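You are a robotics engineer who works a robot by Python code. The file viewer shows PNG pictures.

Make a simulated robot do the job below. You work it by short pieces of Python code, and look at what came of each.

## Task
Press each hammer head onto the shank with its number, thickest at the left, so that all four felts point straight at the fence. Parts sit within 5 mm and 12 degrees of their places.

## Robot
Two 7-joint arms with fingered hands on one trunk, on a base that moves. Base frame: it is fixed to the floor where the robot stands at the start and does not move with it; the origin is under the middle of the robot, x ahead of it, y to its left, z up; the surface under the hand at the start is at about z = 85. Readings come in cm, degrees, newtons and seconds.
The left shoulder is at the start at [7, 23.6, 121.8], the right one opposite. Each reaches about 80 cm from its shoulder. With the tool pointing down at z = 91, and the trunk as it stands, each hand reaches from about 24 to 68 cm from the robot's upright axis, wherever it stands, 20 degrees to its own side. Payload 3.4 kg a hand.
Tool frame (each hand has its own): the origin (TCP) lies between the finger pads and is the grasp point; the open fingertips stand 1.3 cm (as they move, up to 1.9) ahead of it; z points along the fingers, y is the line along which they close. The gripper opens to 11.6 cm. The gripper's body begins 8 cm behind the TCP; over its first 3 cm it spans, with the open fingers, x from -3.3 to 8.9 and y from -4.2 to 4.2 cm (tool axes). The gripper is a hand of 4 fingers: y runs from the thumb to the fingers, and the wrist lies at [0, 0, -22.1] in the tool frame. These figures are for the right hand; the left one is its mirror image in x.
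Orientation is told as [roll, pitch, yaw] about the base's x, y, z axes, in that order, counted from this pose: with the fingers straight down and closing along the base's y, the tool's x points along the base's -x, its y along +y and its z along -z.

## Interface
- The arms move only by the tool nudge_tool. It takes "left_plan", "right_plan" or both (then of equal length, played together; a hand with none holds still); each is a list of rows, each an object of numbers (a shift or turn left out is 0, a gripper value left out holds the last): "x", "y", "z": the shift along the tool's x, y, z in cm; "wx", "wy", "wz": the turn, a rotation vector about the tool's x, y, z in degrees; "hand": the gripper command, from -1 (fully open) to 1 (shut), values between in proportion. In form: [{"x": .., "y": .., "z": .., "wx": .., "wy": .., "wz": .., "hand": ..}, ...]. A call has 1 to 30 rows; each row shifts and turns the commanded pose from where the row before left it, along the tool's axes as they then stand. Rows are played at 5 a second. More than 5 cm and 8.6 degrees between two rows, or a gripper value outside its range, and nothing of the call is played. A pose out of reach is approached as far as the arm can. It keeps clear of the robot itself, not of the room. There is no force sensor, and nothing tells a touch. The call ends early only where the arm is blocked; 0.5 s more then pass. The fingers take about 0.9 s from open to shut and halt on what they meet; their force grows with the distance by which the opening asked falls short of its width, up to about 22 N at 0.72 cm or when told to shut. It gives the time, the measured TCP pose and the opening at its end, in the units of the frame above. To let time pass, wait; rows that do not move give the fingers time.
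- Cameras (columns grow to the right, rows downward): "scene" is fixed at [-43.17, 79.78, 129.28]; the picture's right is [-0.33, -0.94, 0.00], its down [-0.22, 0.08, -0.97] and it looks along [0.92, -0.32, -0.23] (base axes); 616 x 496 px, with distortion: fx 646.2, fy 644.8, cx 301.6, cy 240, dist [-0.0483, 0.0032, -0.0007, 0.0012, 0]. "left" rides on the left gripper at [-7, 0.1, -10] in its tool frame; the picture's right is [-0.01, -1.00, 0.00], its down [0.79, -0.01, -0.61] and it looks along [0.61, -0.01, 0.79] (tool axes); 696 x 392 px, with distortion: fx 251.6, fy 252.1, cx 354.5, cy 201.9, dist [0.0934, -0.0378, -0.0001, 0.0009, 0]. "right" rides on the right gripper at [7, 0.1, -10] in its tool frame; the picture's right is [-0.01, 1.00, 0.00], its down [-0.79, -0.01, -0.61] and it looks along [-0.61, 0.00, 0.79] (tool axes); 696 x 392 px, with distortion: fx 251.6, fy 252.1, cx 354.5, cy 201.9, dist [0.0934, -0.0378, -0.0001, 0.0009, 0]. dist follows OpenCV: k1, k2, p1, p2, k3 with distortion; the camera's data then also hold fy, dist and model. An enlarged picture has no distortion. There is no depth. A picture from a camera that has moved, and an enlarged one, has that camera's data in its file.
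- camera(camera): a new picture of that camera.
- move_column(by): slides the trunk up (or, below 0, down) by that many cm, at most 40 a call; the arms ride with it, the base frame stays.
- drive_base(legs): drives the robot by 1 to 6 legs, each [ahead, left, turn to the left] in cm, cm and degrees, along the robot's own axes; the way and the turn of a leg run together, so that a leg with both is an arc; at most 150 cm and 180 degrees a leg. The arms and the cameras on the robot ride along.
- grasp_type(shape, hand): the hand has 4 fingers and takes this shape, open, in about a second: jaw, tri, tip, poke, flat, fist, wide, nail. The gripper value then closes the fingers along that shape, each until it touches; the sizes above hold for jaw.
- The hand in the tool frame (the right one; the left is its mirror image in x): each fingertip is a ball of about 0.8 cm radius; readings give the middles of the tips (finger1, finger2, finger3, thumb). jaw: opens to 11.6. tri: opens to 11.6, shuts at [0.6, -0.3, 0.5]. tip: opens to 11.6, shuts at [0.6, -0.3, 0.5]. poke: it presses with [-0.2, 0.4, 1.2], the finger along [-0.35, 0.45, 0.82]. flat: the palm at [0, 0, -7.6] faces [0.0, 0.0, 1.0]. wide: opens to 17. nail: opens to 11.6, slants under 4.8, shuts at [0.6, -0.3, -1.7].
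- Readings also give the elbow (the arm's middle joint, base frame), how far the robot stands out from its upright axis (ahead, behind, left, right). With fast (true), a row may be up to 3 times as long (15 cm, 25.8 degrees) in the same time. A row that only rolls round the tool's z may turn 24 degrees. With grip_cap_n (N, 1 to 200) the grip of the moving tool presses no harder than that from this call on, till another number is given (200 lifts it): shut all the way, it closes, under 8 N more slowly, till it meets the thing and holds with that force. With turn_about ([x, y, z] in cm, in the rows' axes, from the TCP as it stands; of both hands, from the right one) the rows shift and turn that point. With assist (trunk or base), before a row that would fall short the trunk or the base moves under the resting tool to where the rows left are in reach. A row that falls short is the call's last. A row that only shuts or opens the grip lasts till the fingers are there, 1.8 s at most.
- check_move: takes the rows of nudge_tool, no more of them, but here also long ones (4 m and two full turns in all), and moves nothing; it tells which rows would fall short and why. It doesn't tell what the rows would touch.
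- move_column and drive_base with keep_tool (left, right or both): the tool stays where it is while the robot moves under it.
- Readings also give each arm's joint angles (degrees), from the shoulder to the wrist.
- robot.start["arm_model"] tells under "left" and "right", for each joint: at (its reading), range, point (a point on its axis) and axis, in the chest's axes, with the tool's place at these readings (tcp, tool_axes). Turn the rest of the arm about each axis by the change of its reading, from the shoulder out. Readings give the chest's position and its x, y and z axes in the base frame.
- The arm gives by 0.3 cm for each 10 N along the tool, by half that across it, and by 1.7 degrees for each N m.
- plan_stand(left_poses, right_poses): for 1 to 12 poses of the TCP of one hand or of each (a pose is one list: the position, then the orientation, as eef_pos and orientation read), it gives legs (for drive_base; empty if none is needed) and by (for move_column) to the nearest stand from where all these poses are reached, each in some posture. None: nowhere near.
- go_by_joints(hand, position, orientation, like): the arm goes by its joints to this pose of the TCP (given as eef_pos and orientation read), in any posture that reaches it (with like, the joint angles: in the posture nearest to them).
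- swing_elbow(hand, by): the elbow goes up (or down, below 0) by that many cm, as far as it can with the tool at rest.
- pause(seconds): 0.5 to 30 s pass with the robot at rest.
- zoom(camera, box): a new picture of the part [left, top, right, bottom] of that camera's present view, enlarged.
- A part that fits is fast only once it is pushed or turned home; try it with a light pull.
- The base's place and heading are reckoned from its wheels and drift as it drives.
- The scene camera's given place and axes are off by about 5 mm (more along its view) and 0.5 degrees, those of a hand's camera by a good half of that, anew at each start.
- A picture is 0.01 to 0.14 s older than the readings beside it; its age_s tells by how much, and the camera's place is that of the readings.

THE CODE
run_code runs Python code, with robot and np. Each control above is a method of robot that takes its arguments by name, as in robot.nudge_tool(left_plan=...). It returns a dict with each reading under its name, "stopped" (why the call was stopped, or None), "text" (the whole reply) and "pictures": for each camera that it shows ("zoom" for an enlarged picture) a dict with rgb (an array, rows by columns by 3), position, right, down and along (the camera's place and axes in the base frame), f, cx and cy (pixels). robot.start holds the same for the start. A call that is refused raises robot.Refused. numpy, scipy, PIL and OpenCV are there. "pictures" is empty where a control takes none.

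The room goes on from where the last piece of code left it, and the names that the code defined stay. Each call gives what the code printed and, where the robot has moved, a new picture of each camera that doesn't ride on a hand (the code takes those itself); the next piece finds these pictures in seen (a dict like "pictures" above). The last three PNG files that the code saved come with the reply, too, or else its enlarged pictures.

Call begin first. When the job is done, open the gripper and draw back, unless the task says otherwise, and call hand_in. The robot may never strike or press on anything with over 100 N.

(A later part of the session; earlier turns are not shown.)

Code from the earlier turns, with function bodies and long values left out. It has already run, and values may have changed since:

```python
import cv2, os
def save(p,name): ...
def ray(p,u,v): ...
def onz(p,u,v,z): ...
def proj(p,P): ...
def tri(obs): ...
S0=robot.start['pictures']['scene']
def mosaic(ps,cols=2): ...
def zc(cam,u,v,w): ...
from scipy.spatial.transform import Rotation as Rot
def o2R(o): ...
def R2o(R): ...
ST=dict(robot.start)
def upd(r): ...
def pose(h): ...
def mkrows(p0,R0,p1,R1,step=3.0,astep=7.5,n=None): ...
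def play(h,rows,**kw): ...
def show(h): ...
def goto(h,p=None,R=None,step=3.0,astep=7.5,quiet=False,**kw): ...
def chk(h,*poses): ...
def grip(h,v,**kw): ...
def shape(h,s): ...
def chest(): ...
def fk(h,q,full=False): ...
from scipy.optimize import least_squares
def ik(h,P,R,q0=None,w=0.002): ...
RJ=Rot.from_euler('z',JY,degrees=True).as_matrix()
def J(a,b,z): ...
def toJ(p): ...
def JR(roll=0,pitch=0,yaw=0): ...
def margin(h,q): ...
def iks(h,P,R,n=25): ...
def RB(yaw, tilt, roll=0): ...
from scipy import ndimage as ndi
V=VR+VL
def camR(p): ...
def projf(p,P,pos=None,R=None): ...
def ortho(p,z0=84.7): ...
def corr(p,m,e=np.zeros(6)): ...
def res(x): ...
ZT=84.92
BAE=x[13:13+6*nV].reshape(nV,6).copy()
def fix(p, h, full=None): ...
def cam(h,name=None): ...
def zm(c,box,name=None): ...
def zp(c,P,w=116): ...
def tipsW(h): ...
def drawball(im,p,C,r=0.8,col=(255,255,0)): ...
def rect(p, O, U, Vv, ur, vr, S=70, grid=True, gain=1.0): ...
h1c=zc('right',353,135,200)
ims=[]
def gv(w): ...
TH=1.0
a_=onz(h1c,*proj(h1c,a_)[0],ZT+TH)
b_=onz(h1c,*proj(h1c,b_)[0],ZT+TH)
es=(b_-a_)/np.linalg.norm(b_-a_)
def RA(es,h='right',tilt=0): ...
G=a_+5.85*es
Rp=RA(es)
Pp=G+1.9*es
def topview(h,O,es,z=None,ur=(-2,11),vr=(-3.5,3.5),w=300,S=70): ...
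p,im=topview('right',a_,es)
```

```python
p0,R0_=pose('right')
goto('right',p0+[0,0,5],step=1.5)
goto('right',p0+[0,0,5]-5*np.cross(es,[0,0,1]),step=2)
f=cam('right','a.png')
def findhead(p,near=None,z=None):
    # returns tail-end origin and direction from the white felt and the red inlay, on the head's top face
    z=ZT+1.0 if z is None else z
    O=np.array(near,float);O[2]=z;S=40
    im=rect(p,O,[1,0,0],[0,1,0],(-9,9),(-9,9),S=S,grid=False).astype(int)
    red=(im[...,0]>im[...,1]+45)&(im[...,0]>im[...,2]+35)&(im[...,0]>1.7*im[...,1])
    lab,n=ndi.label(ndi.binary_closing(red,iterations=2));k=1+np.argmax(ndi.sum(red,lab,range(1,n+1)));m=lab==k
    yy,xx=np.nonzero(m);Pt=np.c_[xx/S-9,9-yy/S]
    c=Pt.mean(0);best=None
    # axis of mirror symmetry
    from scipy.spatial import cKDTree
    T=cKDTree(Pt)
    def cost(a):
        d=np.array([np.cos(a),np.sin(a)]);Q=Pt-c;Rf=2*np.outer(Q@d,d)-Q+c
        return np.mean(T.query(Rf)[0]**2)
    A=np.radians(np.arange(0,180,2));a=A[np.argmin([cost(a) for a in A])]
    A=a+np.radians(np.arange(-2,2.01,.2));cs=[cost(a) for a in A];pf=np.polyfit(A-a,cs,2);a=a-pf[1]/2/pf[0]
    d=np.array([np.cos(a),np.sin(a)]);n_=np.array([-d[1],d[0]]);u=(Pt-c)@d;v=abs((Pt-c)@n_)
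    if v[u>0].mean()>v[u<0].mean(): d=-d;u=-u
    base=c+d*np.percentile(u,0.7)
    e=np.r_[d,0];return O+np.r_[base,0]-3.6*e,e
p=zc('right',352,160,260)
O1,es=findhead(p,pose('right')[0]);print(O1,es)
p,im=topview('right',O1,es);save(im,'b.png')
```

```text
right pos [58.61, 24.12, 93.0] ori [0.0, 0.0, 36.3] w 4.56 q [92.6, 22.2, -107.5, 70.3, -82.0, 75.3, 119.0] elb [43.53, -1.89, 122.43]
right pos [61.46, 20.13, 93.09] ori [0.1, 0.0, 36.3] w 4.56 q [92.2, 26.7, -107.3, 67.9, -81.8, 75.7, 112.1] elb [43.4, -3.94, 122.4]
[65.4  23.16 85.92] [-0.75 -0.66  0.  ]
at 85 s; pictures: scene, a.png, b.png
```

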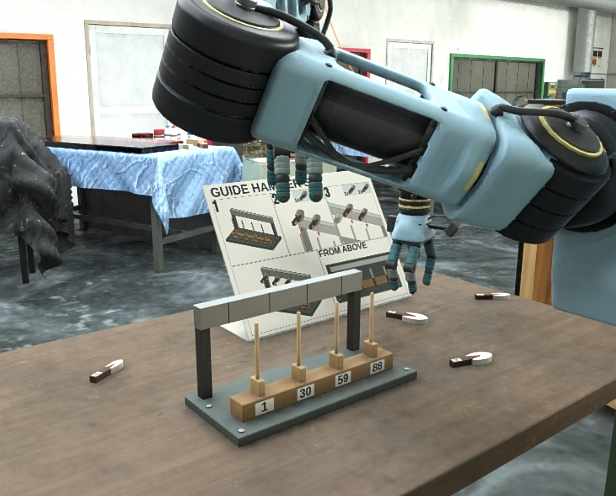

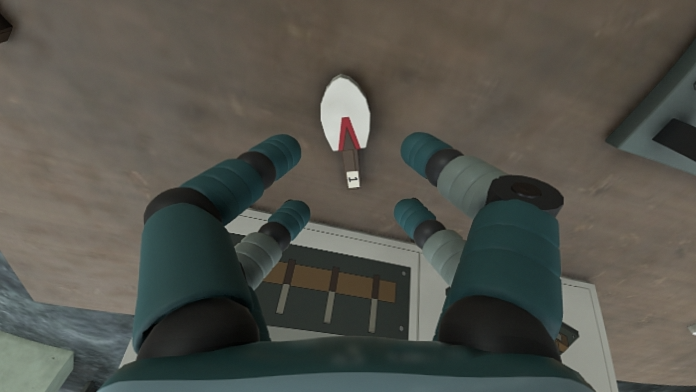

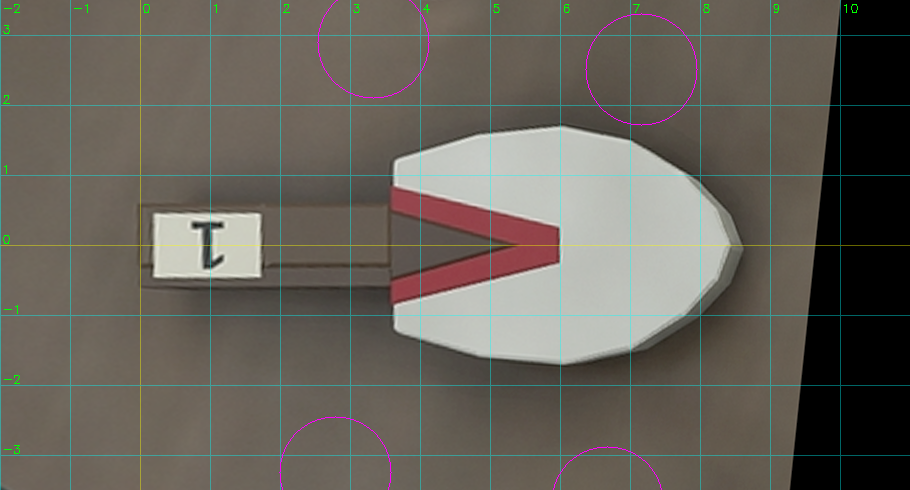

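```python
G=O1+5.95*es;Rp=RA(es);Pp=G+1.9*es
Pp[2]=91;goto('right',Pp,Rp,step=1.5)
p=zc('right',352,165,280);O1b,esb=findhead(p,pose('right')[0]);print(O1b,esb)
if np.linalg.norm(O1b-O1)<0.5:
    G=O1b+5.95*esb;Rp=RA(esb);Pp=G+1.9*esb;Pp[2]=87.3
    goto('right',Pp,Rp,step=0.8)
    p=zc('right',352,190,300);O1,es=findhead(p,pose('right')[0]);print(O1,es)
p,im=topview('right',O1,es);save(im,'a.png');save(zp('scene',G,100),'b.png');print(tipsW('right'))
```

```text
right pos [59.52, 17.91, 90.99] ori [-0.1, 0.0, 41.7] w 4.56 q [91.4, 32.3, -108.9, 76.9, -84.7, 72.6, 110.4] elb [43.04, -6.45, 122.23]
[65.39 23.22 85.92] [-0.75 -0.66  0.  ]
right pos [59.55, 17.98, 87.28] ori [-0.1, 0.1, 41.7] w 4.56 q [87.4, 30.5, -109.8, 73.8, -86.3, 69.1, 109.9] elb [43.21, -5.63, 120.14]
[65.34 23.14 85.92] [-0.75 -0.66  0.  ]
[[55.93 19.02 86.75]
 [58.9  21.55 86.72]
 [63.02 16.96 86.79]
 [60.12 14.43 86.91]]
at 88 s; pictures: scene, a.png, b.png
```

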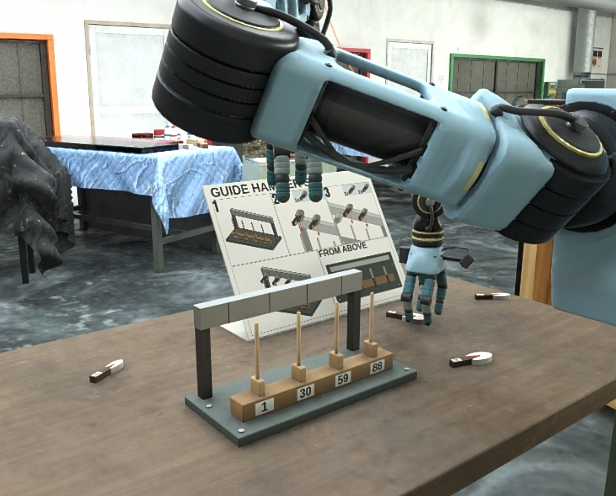

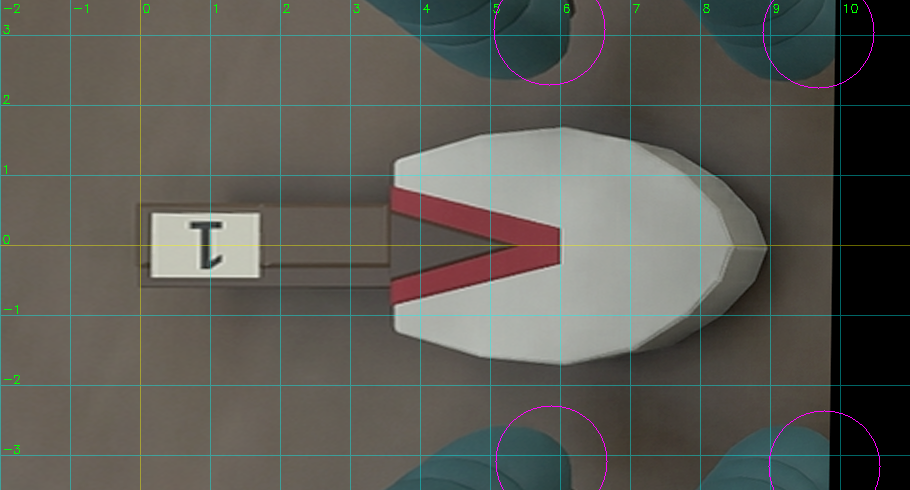

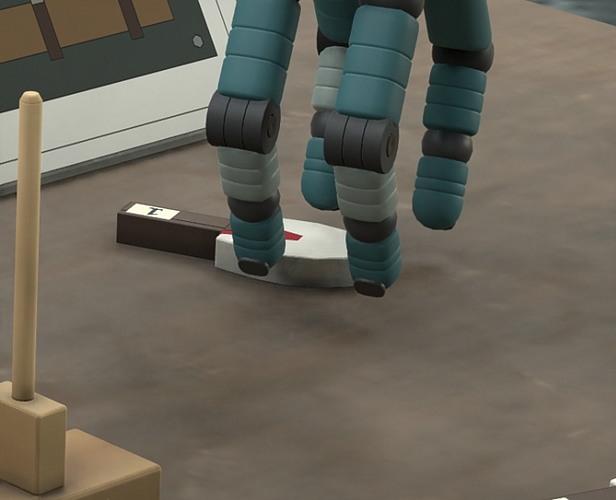

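```python
def nud(h,**kw):
    ex={k:kw.pop(k) for k in list(kw) if k in('grip_cap_n','turn_about')}
    return upd(robot.nudge_tool(**{h+'_plan':[{k:float(v) for k,v in kw.items()}]},**ex))
def nudW(h,d,n=1,**kw):
    _,R=pose(h);t=R.T@np.array(d,float)/n
    return play(h,[dict(x=float(t[0]),y=float(t[1]),z=float(t[2]))]*n,**kw)
def tealc(p):
    im=p['rgb'].astype(int);m=(im[...,1]>im[...,0]+12)&(im[...,2]>im[...,0]+12)
    m=ndi.binary_opening(m,iterations=2);W=m.shape[1];out=[]
    for sl in (slice(0,W//2),slice(W//2,W)):
        yy,xx=np.nonzero(m[:,sl]);out+=[xx.mean(),yy.mean()]
    return np.array(out)
def tipbox(h): return zm(h,[270,165,434,257])
ref=tealc(tipbox('right'))
nud('right',z=0.4)
for i in range(6):
    p=tipbox('right');d=tealc(p)-ref
    print(ST['right_eef_pos'],ST['right_orientation'],np.array(ST['right_fingertips'])[:,1:].ravel(),d)
    if abs(d).max()>2.5 or ST['right_eef_pos'][2]<86.15: break
    nud('right',z=0.15)
save(zp('scene',G,100),'b.png');save(p,'a.png')
```

```text
[59.61, 18.11, 86.88] [-0.1, 0.0, 41.7] [ 3.18  0.53  3.1   0.55 -3.07  0.49 -3.03  0.38] [-0.05  0.04 -0.09  0.04]
[59.59, 18.19, 86.73] [-0.1, 0.0, 41.7] [ 3.18  0.53  3.1   0.55 -3.07  0.49 -3.03  0.38] [-0.24  0.09 -0.05  0.01]
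[59.6, 18.06, 86.6] [-0.1, 0.0, 41.7] [ 3.18  0.53  3.1   0.55 -3.07  0.49 -3.03  0.38] [-0.73  0.24  0.41 -0.06]
[59.59, 18.04, 86.43] [-0.1, 0.0, 41.7] [ 3.18  0.53  3.1   0.55 -3.07  0.49 -3.03  0.38] [-0.97  0.43  0.2  -0.02]
[59.57, 18.16, 86.35] [0.0, 0.0, 41.7] [ 3.07  0.4   3.16  0.33 -3.07  0.49 -3.03  0.38] [-1.1   0.3   0.14 -0.02]
[59.58, 18.15, 86.34] [0.0, 0.0, 41.7] [ 3.07  0.4   3.16  0.33 -3.02  0.36 -3.03  0.38] [-1.01 -0.18  0.68 -0.04]
at 92 s; pictures: scene, b.png, a.png
```

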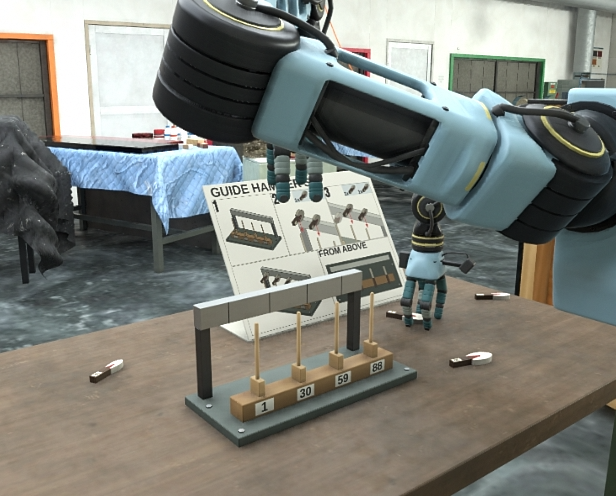

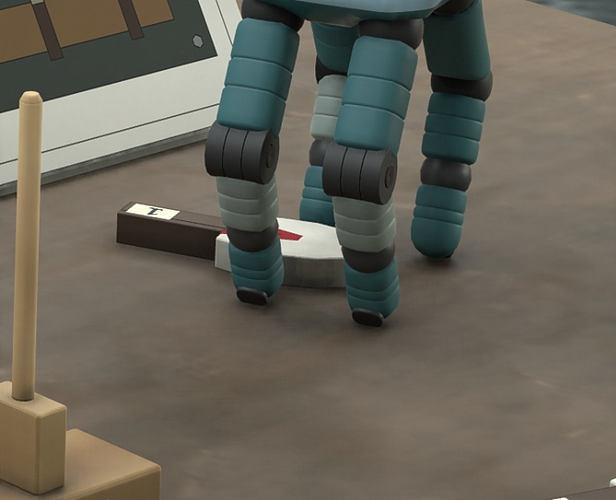

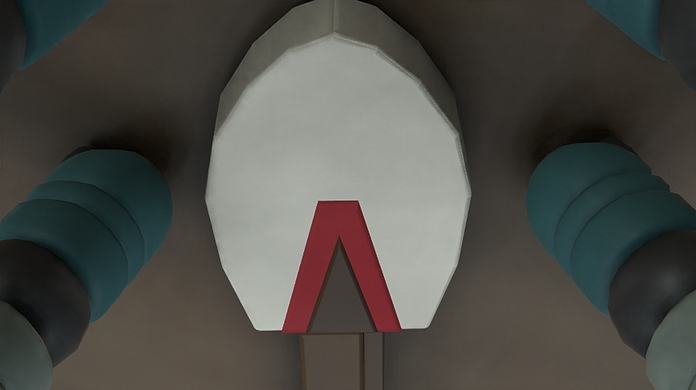

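```python
nud('right',z=-0.17);show('right')
r=grip('right',1.0,grip_cap_n=7);upd(robot.pause(seconds=1.0));print(ST['right_width'],ST['right_fingertips'],ST['right_eef_pos'])
pa=zc('right',352,190,300);sa=zp('scene',G,100)
play('right',[dict(z=-0.5)]*2+[dict(z=-0.8)]*2);print(ST['right_width'],ST['right_fingertips'],ST['right_eef_pos'])
pb=zc('right',352,190,300);sb=zp('scene',G,100)
save(mosaic([pa,pb]),'a.png');save(mosaic([sa,sb]),'b.png')
```

```text
right pos [59.59, 18.16, 86.38] ori [0.0, 0.0, 41.7] w 4.45 q [86.2, 29.8, -109.9, 72.3, -86.5, 68.2, 109.2] elb [43.32, -5.32, 119.77]
0.65 [[1.94, 0.9, 0.5], [-1.85, 2.47, 0.57], [-1.84, -2.3, 0.58], [1.93, -0.72, 0.56]] [59.69, 18.03, 86.43]
0.77 [[1.92, 0.69, 0.45], [-1.9, 2.34, 0.47], [-2.01, -2.18, 0.49], [1.9, -0.41, 0.42]] [59.6, 18.05, 88.78]
at 97 s; pictures: scene, a.png, b.png
```

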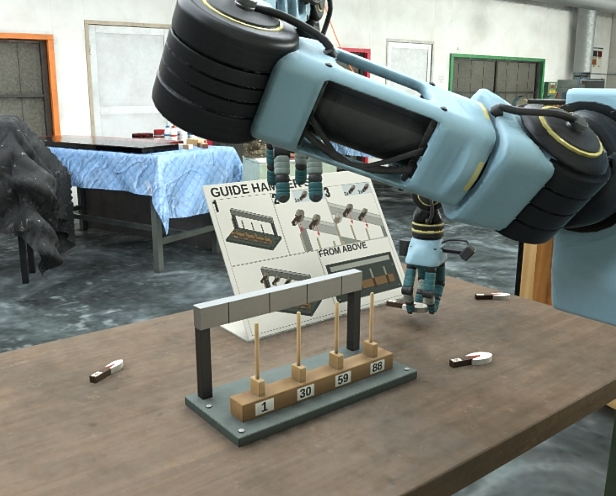

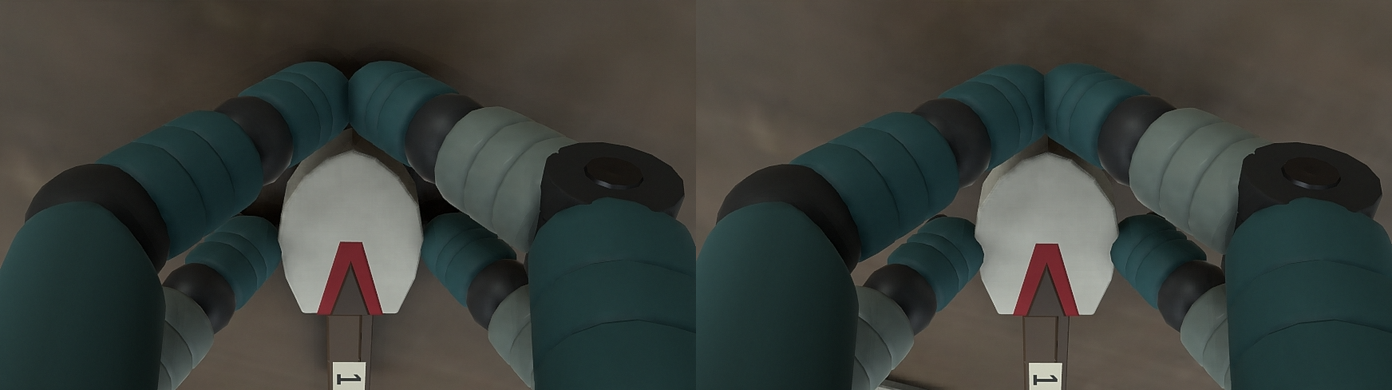

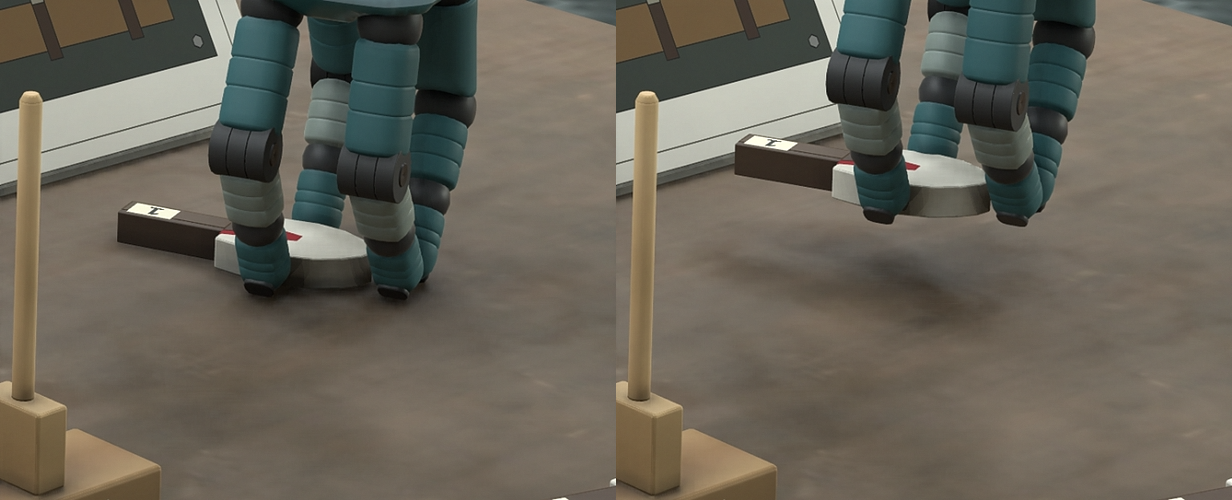

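```python
play('right',[dict(z=-1.2)]*5);pc=zc('right',352,190,300);print(ST['right_fingertips'])
save(mosaic([pb,pc]),'a.png')
def hoframe(roll,yaw=0,pitch=0):
    # head axes (es,eh,en) when the right hand holds it, rolled by 'roll' from flat
    Ra=RJ@Rot.from_euler('z',yaw,degrees=True).as_matrix()@Rot.from_euler('y',pitch,degrees=True).as_matrix()@o2R([roll,0,0])
    return Ra,Ra[:,0],Ra[:,1],-Ra[:,2]
def RBof(es,eh,h='left',tilt=0):
    z=-eh;x=es if h=='left' else -es
    return np.c_[x,np.cross(z,x),z]@Rot.from_euler('y',tilt,degrees=True).as_matrix()
for c_,roll,yaw in [((50,0,100),60,0),((50,0,100),45,0),((48,2,102),70,0),((48,2,102),60,15),((48,2,102),60,-15)]:
    Ra,s_,h_,n_=hoframe(roll,yaw);Hh=J(*c_)
    Pa=Hh+(3.75+1.9)*s_+1.0*n_
    Rb=RBof(s_,h_);Pb=Hh-1.9*s_+0.5*h_
    qa,ea=ik('right',Pa,Ra);qb,eb=ik('left',Pb,Rb,[113,13,-96,89,-48,94,-14])
    print(c_,roll,yaw,qa.round(0),round(ea,2),toJ(fk('right',qa,True)[2][3]).round(0),qb.round(0),round(eb,2),toJ(fk('left',qb,True)[2][3]).round(0))
```

```text
[[1.92, 0.69, 0.45], [-1.9, 2.34, 0.47], [-2.01, -2.18, 0.49], [1.9, -0.41, 0.42]]
(50, 0, 100) 60 0 [  87.   85. -108.  119.  -35.   51.   91.] 0.0 [ 19. -35. 121.] [  97.    5. -103.   83.  -72.   50.  -19.] 0.0 [ 42.  40. 125.]
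(50, 0, 100) 45 0 [  93.   84. -105.  125.  -56.   54.  116.] 0.0 [ 20. -34. 122.] [  89.   15. -100.   90.  -73.   37.  -25.] 0.0 [ 41.  44. 121.]
(48, 2, 102) 70 0 [  86.   88. -110.  122.  -23.   49.   80.] 0.0 [ 18. -35. 121.] [ 103.    3. -103.   85.  -71.   60.  -13.] 0.0 [ 41.  39. 128.]
(48, 2, 102) 60 15 [  86.   79. -102.  114.  -34.   65.   88.] 0.0 [ 22. -34. 121.] [ 102.   12. -103.   99.  -86.   49.   12.] 0.0 [ 41.  43. 127.]
(48, 2, 102) 60 -15 [  93.   95. -113.  139.  -52.   32.  116.] 0.0 [ 15. -35. 121.] [ 95.   8. -98.  83. -66.  59. -37.] 0.0 [ 42.  41. 125.]
at 100 s; pictures: scene, a.png
```

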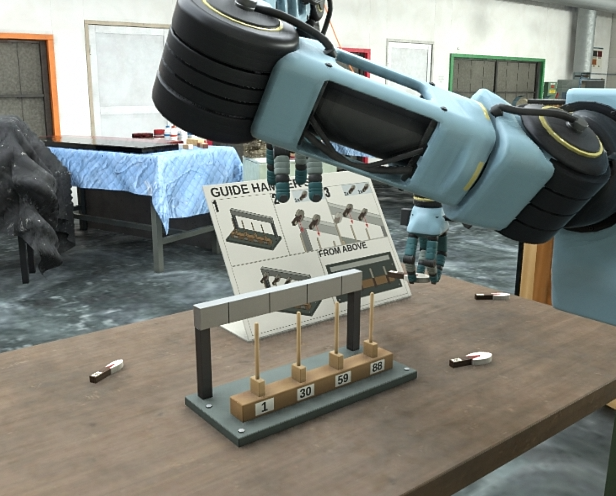

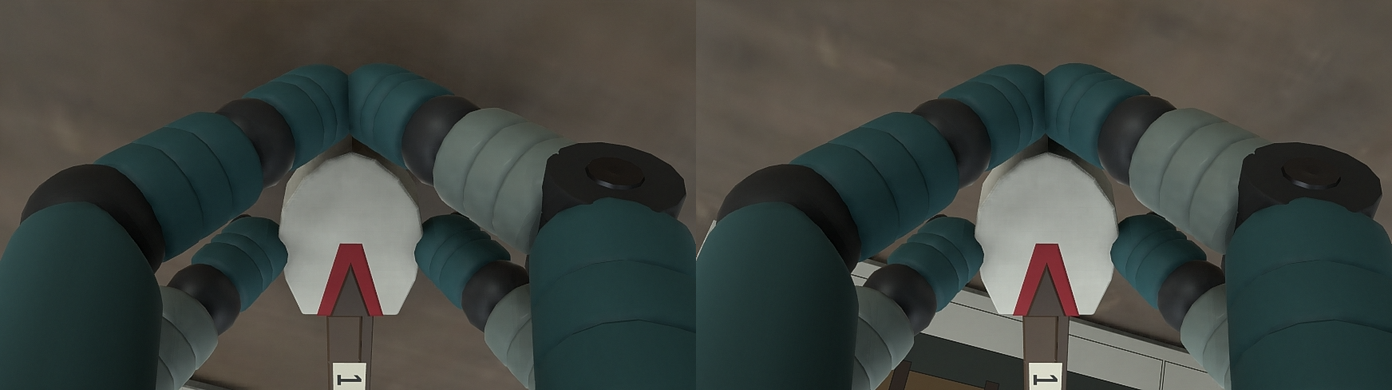

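```python
Ra,s_,h_,n_=hoframe(60,0);Hh=J(52,-1,98)
Pa=Hh+5.6*s_+0.98*n_
chk('right',(Pa,Ra))
goto('right',Pa,Ra,step=2,astep=5)
grip('left',gv(3.6))
Rb=RBof(s_,h_);Pb=Hh-1.9*s_+0.6*h_
c=chk('left',(J(50,22,116),JR(0,0,10)),(Pb+7*h_,Rb),(Pb,Rb))
```

```text
3 every row is in reach
right fingertips at the last pose, as now bent (base frame): [[42.6, 13.0, 98.8], [45.9, 15.1, 100.1], [46.6, 12.9, 96.2], [42.8, 12.5, 97.7]]
right pos [44.72, 13.01, 98.35] ori [60.0, 0.2, 18.3] w 0.77 q [74.9, 81.8, -96.8, 112.6, -34.5, 52.5, 88.2] elb [30.45, -25.99, 119.7]
5 every row is in reach
left fingertips at the last pose, as now bent (base frame): [[52.7, 18.8, 96.6], [49.1, 17.6, 96.6], [50.5, 13.4, 99.2], [54.1, 14.6, 99.2]]
at 109 s; pictures: scene
```

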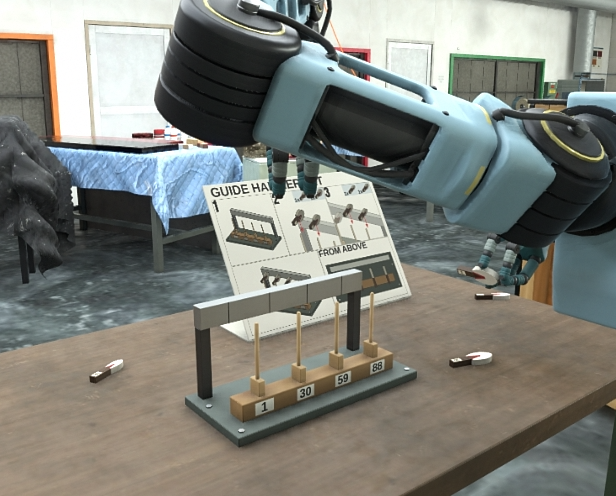

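```python
goto('left',J(52,22,116),JR(-10,0,10),quiet=True)
goto('left',Pb+8*h_,Rb)
FELT={1:(8.4,1.7),30:(7.95,1.4),59:(7.55,1.13),88:(7.1,0.85)}
def headlines(num):
    L,w=FELT[num];out=[]
    for n in(-.5,.5):
        out.append([(0,-.6,n),(3.6,-.6,n),(3.6,.6,n),(0,.6,n),(0,-.6,n)])
        fr=[(0,.71),(.25,.93),(.5,1),(.72,.87),(.88,.56),(.97,.25),(1,0)]
        up=[(3.6+a*(L-3.6),b*w,n) for a,b in fr];out.append(up+[(a,-b,c) for a,b,c in up[::-1]]+[up[0]])
    for s in(0,3.6):
        for h in(-.6,.6): out.append([(s,h,-.5),(s,h,.5)])
    t=np.linspace(0,2*np.pi,17);out.append([(2.2+.3*np.cos(a),-.6,.3*np.sin(a)) for a in t])
    return [np.array(o)-[2.2,0,0] for o in out]
def overlay(p,H,RH,num,im=None,col=(0,255,0)):
    im=p['rgb'].copy() if im is None else im
    for l in headlines(num):
        uv=projf(p,H+l@RH.T)[0];cv2.polylines(im,[np.round(uv*16).astype('int32')],False,col,1,cv2.LINE_AA,4)
    return im
pA,RA_=pose('right');RH=np.c_[RA_[:,0],RA_[:,1],-RA_[:,2]];H=pA+RA_@[-5.6,0,0.98]
pl=zp('left',H+1.5*s_,170);pr=zp('right',H+1.0*s_,200)
save(mosaic([overlay(pl,H,RH,1),overlay(pr,H,RH,1),pl,pr]),'a.png');cam('left','b.png');
```

```text
left pos [50.2, 20.04, 105.71] ori [-30.1, -0.2, 18.3] w 3.44 q [97.7, 11.1, -94.3, 83.4, -72.0, 59.7, -21.3] elb [25.83, 53.07, 125.52]
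at 117 s; pictures: scene, a.png, b.png
```

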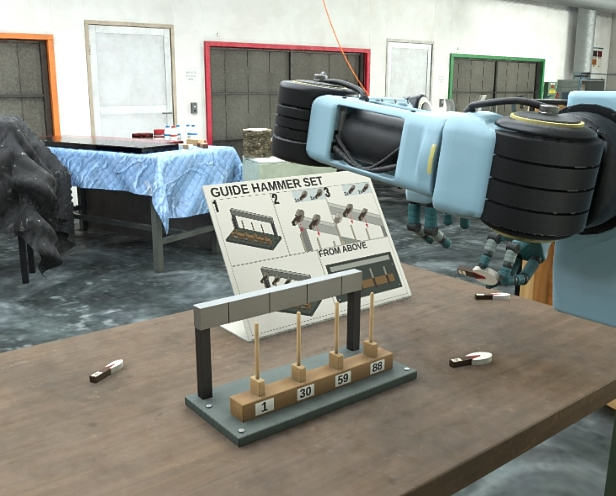

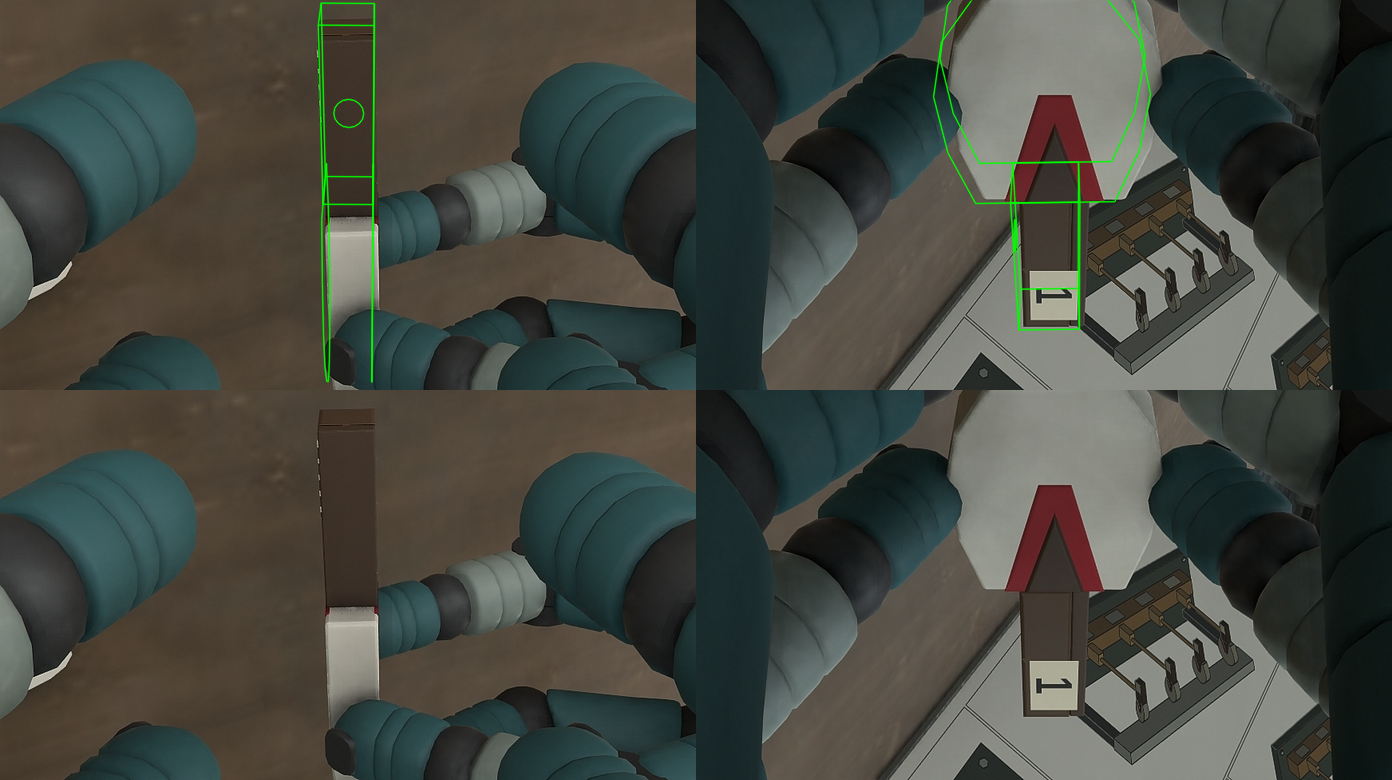

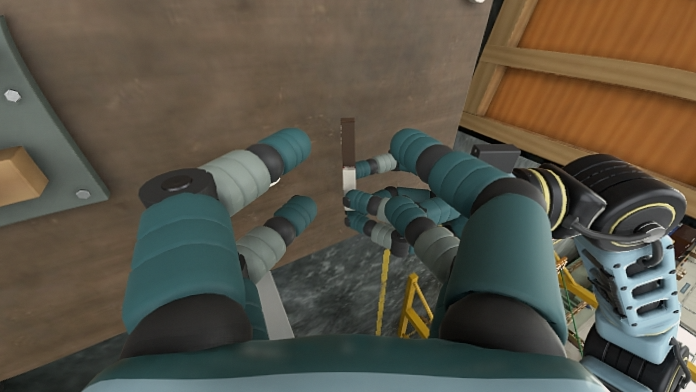

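```python
H=H+0.15*RH[:,0]+0.1*RH[:,1]
Rb=RBof(RH[:,0],RH[:,1]);Pb=H-1.9*RH[:,0]+0.6*RH[:,1]
goto('left',Pb+3*RH[:,1],Rb,step=1.5)
f3=cam('left')
r=goto('left',Pb,Rb,step=0.75)
def both(num,H,RH,hB='left',hA='right',name='a.png'):
    pl=zp(hB,H+0.3*RH[:,0],200);pr=zp(hA,H+1.0*RH[:,0],200)
    a,b=overlay(pl,H,RH,num),overlay(pr,H,RH,num)
    save(mosaic([a,b,pl,pr]),name);return pl,pr
pl,pr=both(1,H,RH);save(mosaic([f3,cam('left'),cam('right')]),'b.png')
print((tipsW('left')-H)@RH)
```

```text
left pos [50.72, 17.61, 100.83] ori [-30.1, -0.1, 18.3] w 3.44 q [93.2, 6.1, -97.2, 79.3, -75.4, 55.3, -21.1] elb [27.05, 51.0, 123.27]
left pos [51.4, 16.31, 98.55] ori [-29.9, 0.1, 18.3] w 3.44 q [90.6, 2.6, -98.4, 75.0, -76.2, 53.8, -22.4] elb [27.6, 49.44, 121.89]
[[-3.85  0.24 -2.57]
 [-0.08  0.25 -2.53]
 [-0.11  0.28  2.7 ]
 [-3.92  0.2   2.63]]
at 124 s; pictures: scene, a.png, b.png
```

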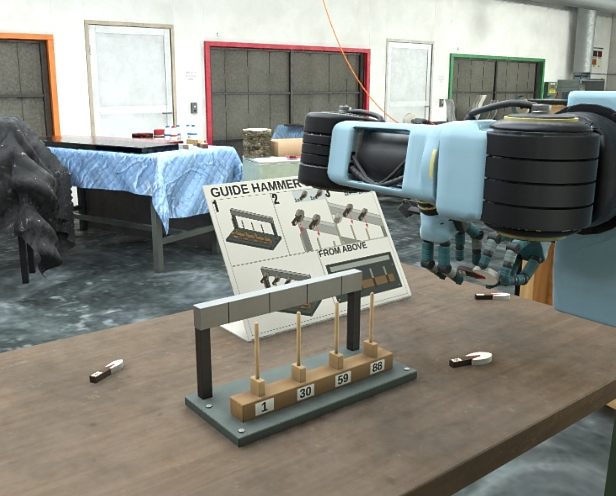

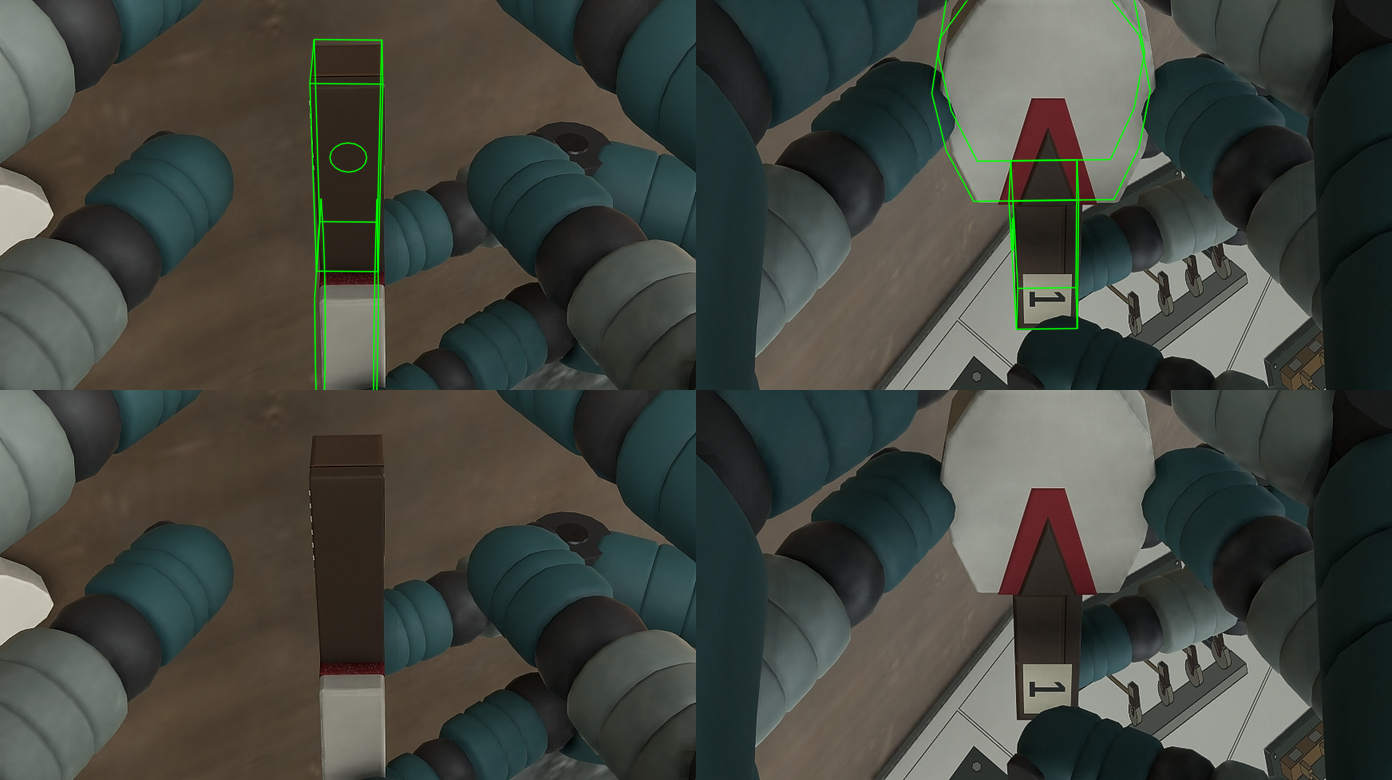

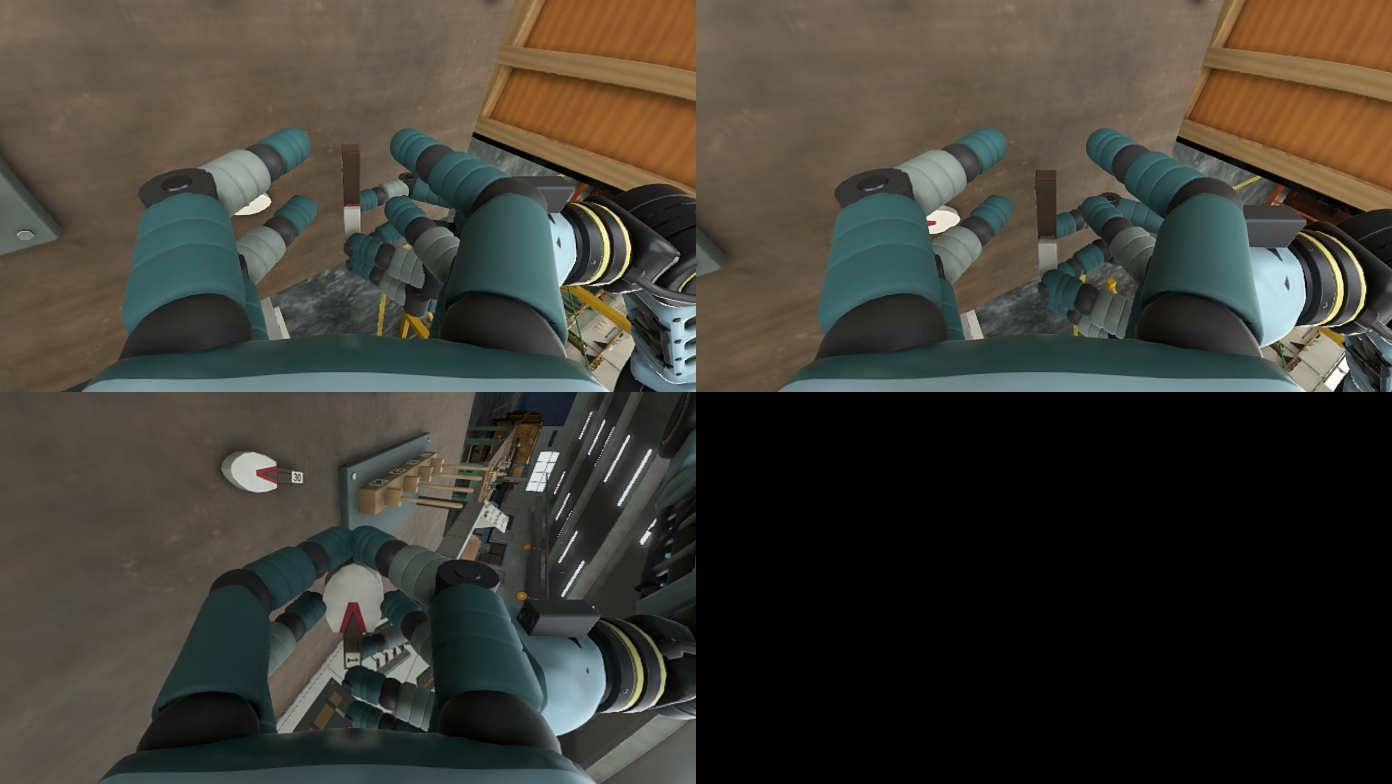

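```python
nudW('left',-0.2*RH[:,1]+0.08*RH[:,0])
grip('left',gv(1.6));print((tipsW('left')-H)@RH)
grip('left',1.0,grip_cap_n=10);upd(robot.pause(seconds=0.7));print(ST['left_fingertips'],ST['left_width'],ST['right_fingertips'])
print((tipsW('left')-H)@RH)
pl,pr=both(1,H,RH)
```

```text
[[-3.57 -0.06 -1.63]
 [ 0.28 -0.14 -1.62]
 [ 0.21 -0.19  1.49]
 [-3.66 -0.16  1.54]]
[[-1.87, 0.58, 0.38], [1.9, 1.11, 0.57], [1.93, -0.99, 0.46], [-1.98, -0.51, 0.31]] 0.15 [[1.92, 0.69, 0.45], [-1.9, 2.34, 0.47], [-2.01, -2.18, 0.49], [1.9, -0.41, 0.42]]
[[-3.57 -0.04 -0.64]
 [ 0.2  -0.23 -1.17]
 [ 0.22 -0.12  0.93]
 [-3.68  0.03  0.45]]
at 130 s; pictures: scene, a.png
```

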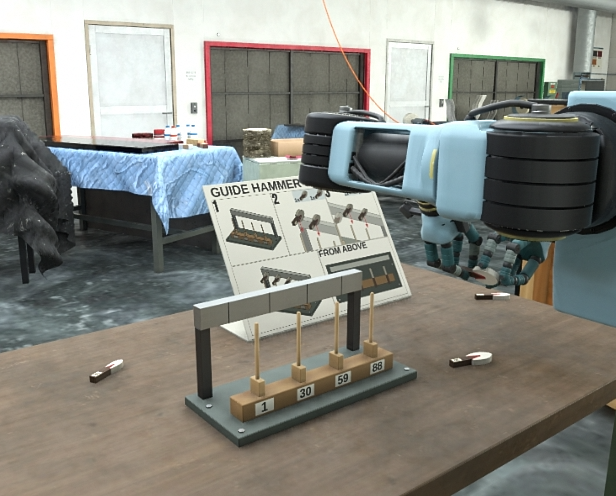

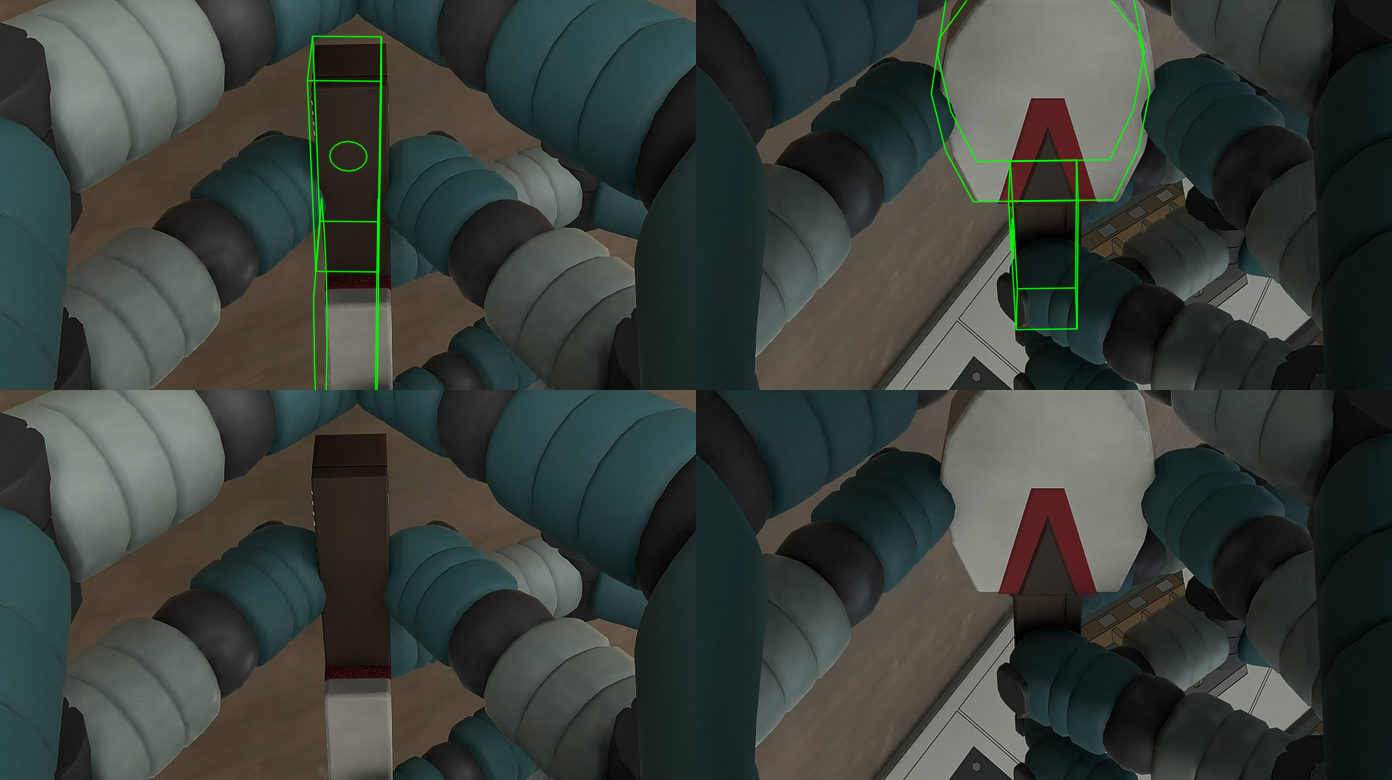

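```python
grip('right',gv(4.8));upd(robot.pause(seconds=0.5))
p1=zp('left',H+0.3*RH[:,0],200)
play('right',[dict(z=-1.0,x=0.3)]*3+[dict(z=-1.5,x=0.5)]*2)
print(ST['left_fingertips'])
pl=zp('left',H+0.3*RH[:,0],200);pr=zp('right',H+1.5*RH[:,0],200)
save(mosaic([p1,pl,overlay(pl,H,RH,1),overlay(pr,H,RH,1)]),'a.png')
```

```text
[[-1.87, 0.58, 0.38], [1.9, 1.11, 0.57], [1.93, -0.99, 0.46], [-1.98, -0.51, 0.31]]
at 136 s; pictures: scene, a.png
```

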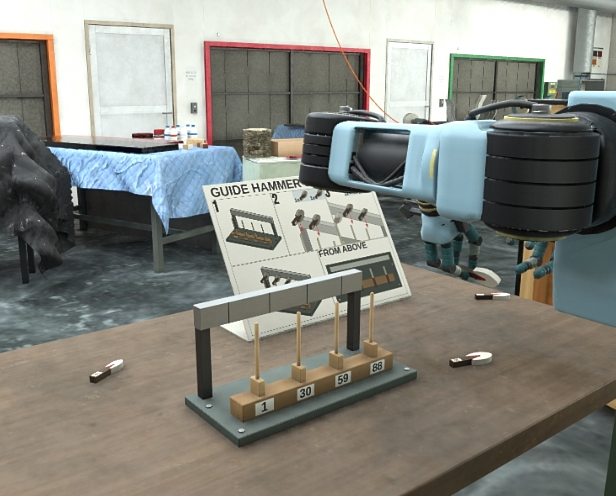

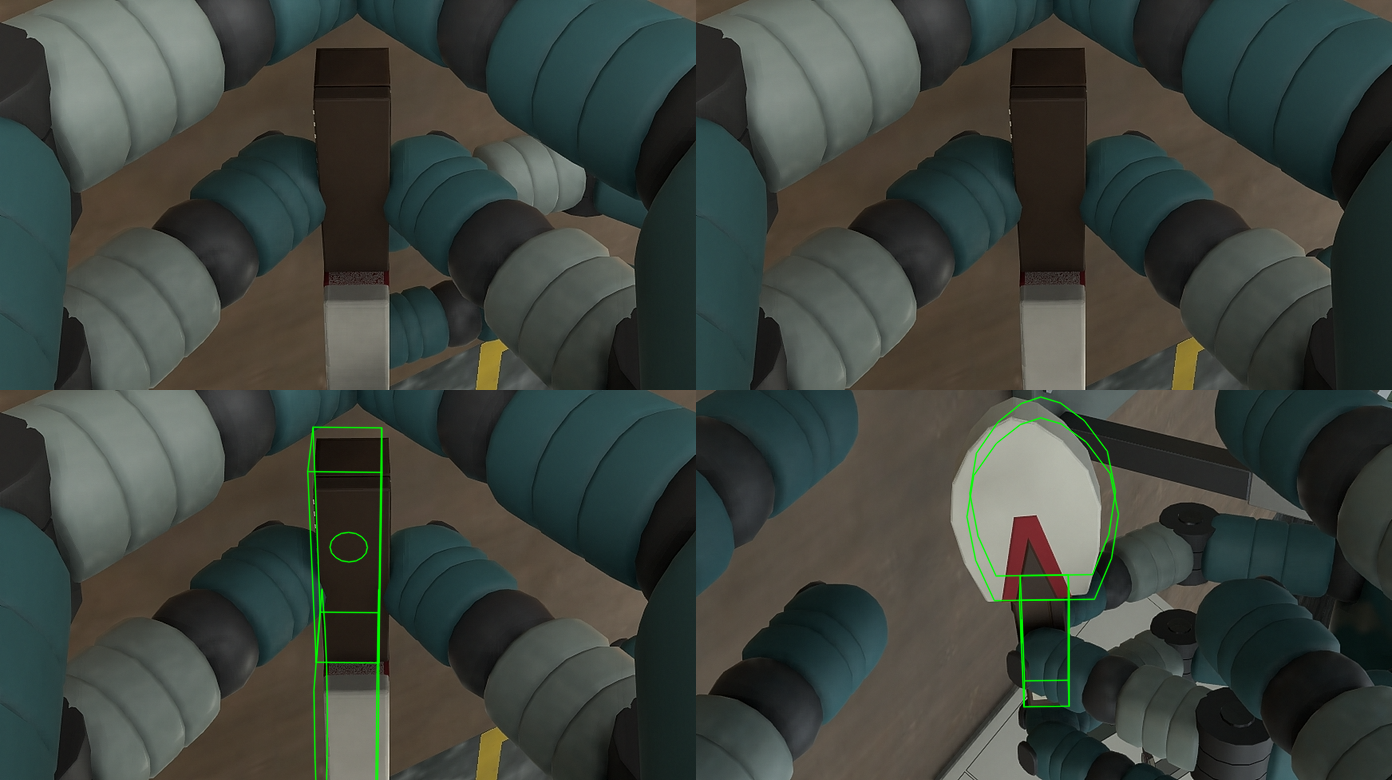

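```python
grip('left',1.0,grip_cap_n=200);upd(robot.pause(seconds=1));print(ST['left_fingertips'])
pl2=zp('left',H+0.3*RH[:,0],200);pr2=zp('right',H+1.5*RH[:,0],200)
grip('right',-1)
goto('right',pose('right')[0]-6*pose('right')[1][:,2]-5*RH[:,0])
pr3=zp('right',H+1.5*RH[:,0],150)
save(mosaic([pl2,pr2,pr3,cam('right')]),'a.png')
```

```text
[[-1.87, 0.54, 0.39], [1.83, 1.16, 0.35], [1.85, -0.94, 0.54], [-1.9, -0.36, 0.32]]
right pos [50.84, 3.98, 104.45] ori [60.0, 0.2, 18.4] w 11.56 q [78.8, 85.2, -89.2, 96.5, -30.8, 74.9, 86.9] elb [29.21, -26.42, 121.16]
at 140 s; pictures: scene, a.png
```

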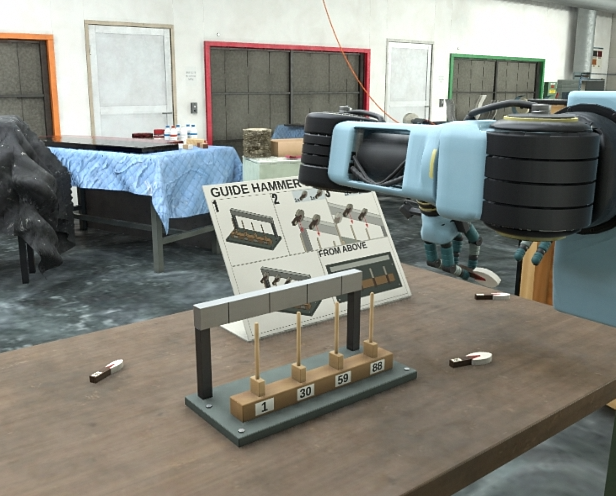

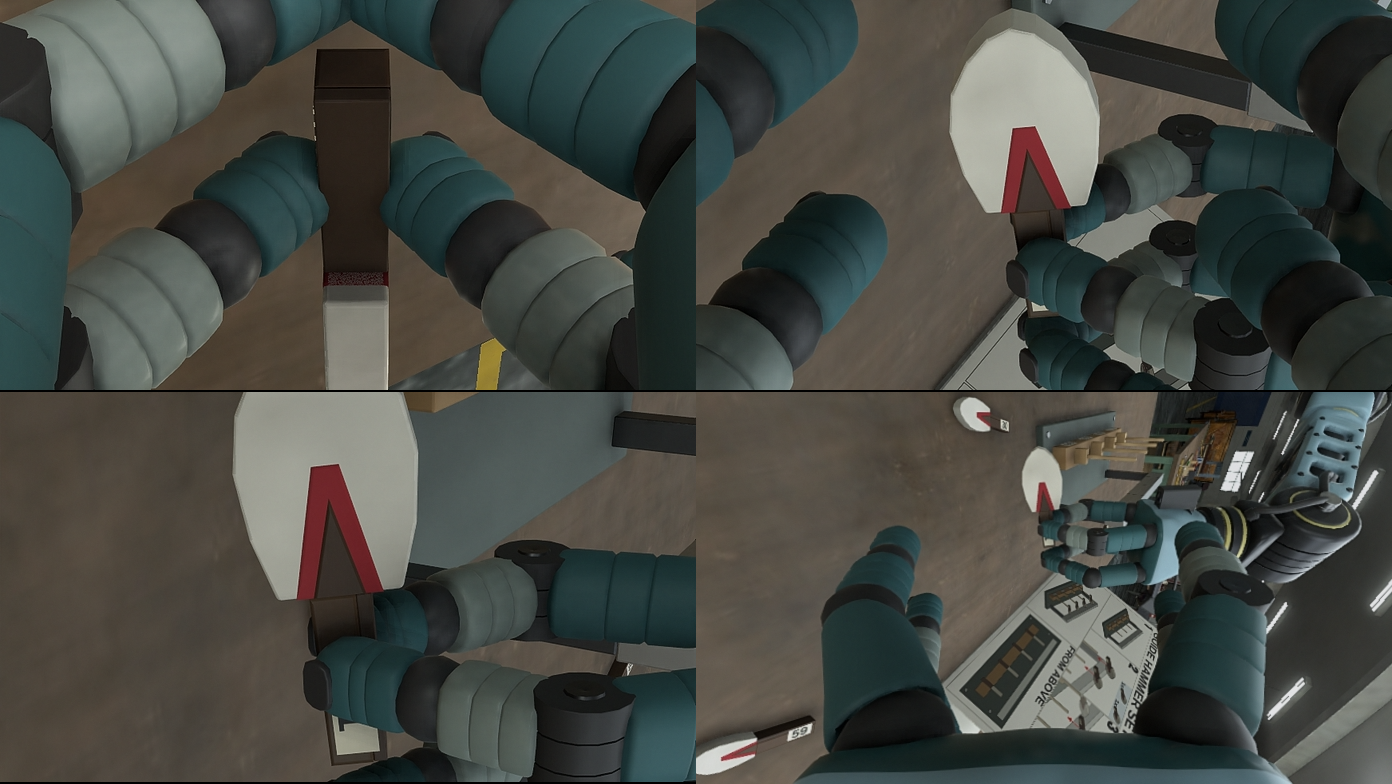

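```python
def fitpose(obs,H0,R0,prior=0.01):
    def f(x):
        R=Rot.from_rotvec(x[3:]).as_matrix()@R0;out=[]
        for p,m,uv in obs:
            out.append(projf(p,H0+x[:3]+R@(np.array(m,float)-[2.2,0,0]))[0][0]-uv)
        return np.r_[np.concatenate(out),prior*x]
    s=least_squares(f,np.zeros(6),loss='soft_l1',f_scale=2)
    print('res',s.fun[:-6].round(0))
    return H0+s.x[:3],Rot.from_rotvec(s.x[3:]).as_matrix()@R0
obs=[(pl2,(0,-.6,-.5),(317,49)),(pl2,(0,-.6,.5),(388,49)),(pl2,(0,.6,-.5),(314,99)),(pl2,(0,.6,.5),(390,99)),(pl2,(3.6,.6,-.5),(324,271)),(pl2,(3.6,.6,.5),(388,271)),
(pr2,(6,-.25,.5),(317,128)),(pr2,(6,.25,.5),(340,126)),(pr2,(3.6,-.85,.5),(306,212)),(pr2,(3.6,.85,.5),(374,207)),(pr2,(8.4,0,.5),(321,29)),
(pr3,(6,-.25,.5),(311,74)),(pr3,(6,.25,.5),(339,72)),(pr3,(3.6,-.85,.5),(298,207)),(pr3,(3.6,.85,.5),(382,200)),(pr3,(0,-.6,.5),(333,373)),(pr3,(0,.6,.5),(386,367))]
H2,RH2=fitpose(obs,H,RH)
pB,RB_=pl2['tool']
HinB=RB_.T@(H2-pB);RHinB=RB_.T@RH2
print(HinB,RHinB,np.degrees(Rot.from_matrix(RH.T@RH2).as_rotvec()))
# shank tips from survey views
Vf=[fix(p,p['hand']) for p in V]
for k,q in enumerate(Vf):
    q['position']=q['position']+BAE[k,:3];W=Rot.from_rotvec(np.radians(BAE[k,3:])).as_matrix()
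    for a in('right','down','along'): q[a]=W@q[a]
SH={1:np.array([34.44,58.57,99.16]),30:np.array([36.65,51.9,99.16]),59:np.array([38.73,45.18,99.]),88:np.array([40.92,38.46,99.])}
ims=[];crop=[]
for k in (0,8,9,14):
    for n in SH:
        u,v=np.round(projf(Vf[k],SH[n])[0][0]).astype(int)
        c=np.zeros((30,30,3),'uint8');src=np.pad(Vf[k]['rgb'],((60,60),(60,60),(0,0)))
        if -40<u<730 and -40<v<430: c=src[v+45:v+75,u+45:u+75]
        ims.append(cv2.resize(c,(240,240),interpolation=cv2.INTER_CUBIC));crop.append((k,n,u-15,v-15))
save(mosaic(ims,4),'a.png')
```

```text
res [ 1. -2. -1. -2.  1.  0. -1. -0.  1.  2. -2.  2.  2.  0.  1.  0.  1.  1.
  3.  1. -4.  1. -1. -1. -1. -2. -3.  0.  1. -2. -3.  1.  1.  2.]
[ 1.8  -0.18  0.33] [[ 1.    0.09 -0.01]
 [-0.01 -0.02 -1.  ]
 [ 0.09 -1.    0.02]] [ 1.04 -0.49 -5.04]
at 140 s; pictures: a.png
```

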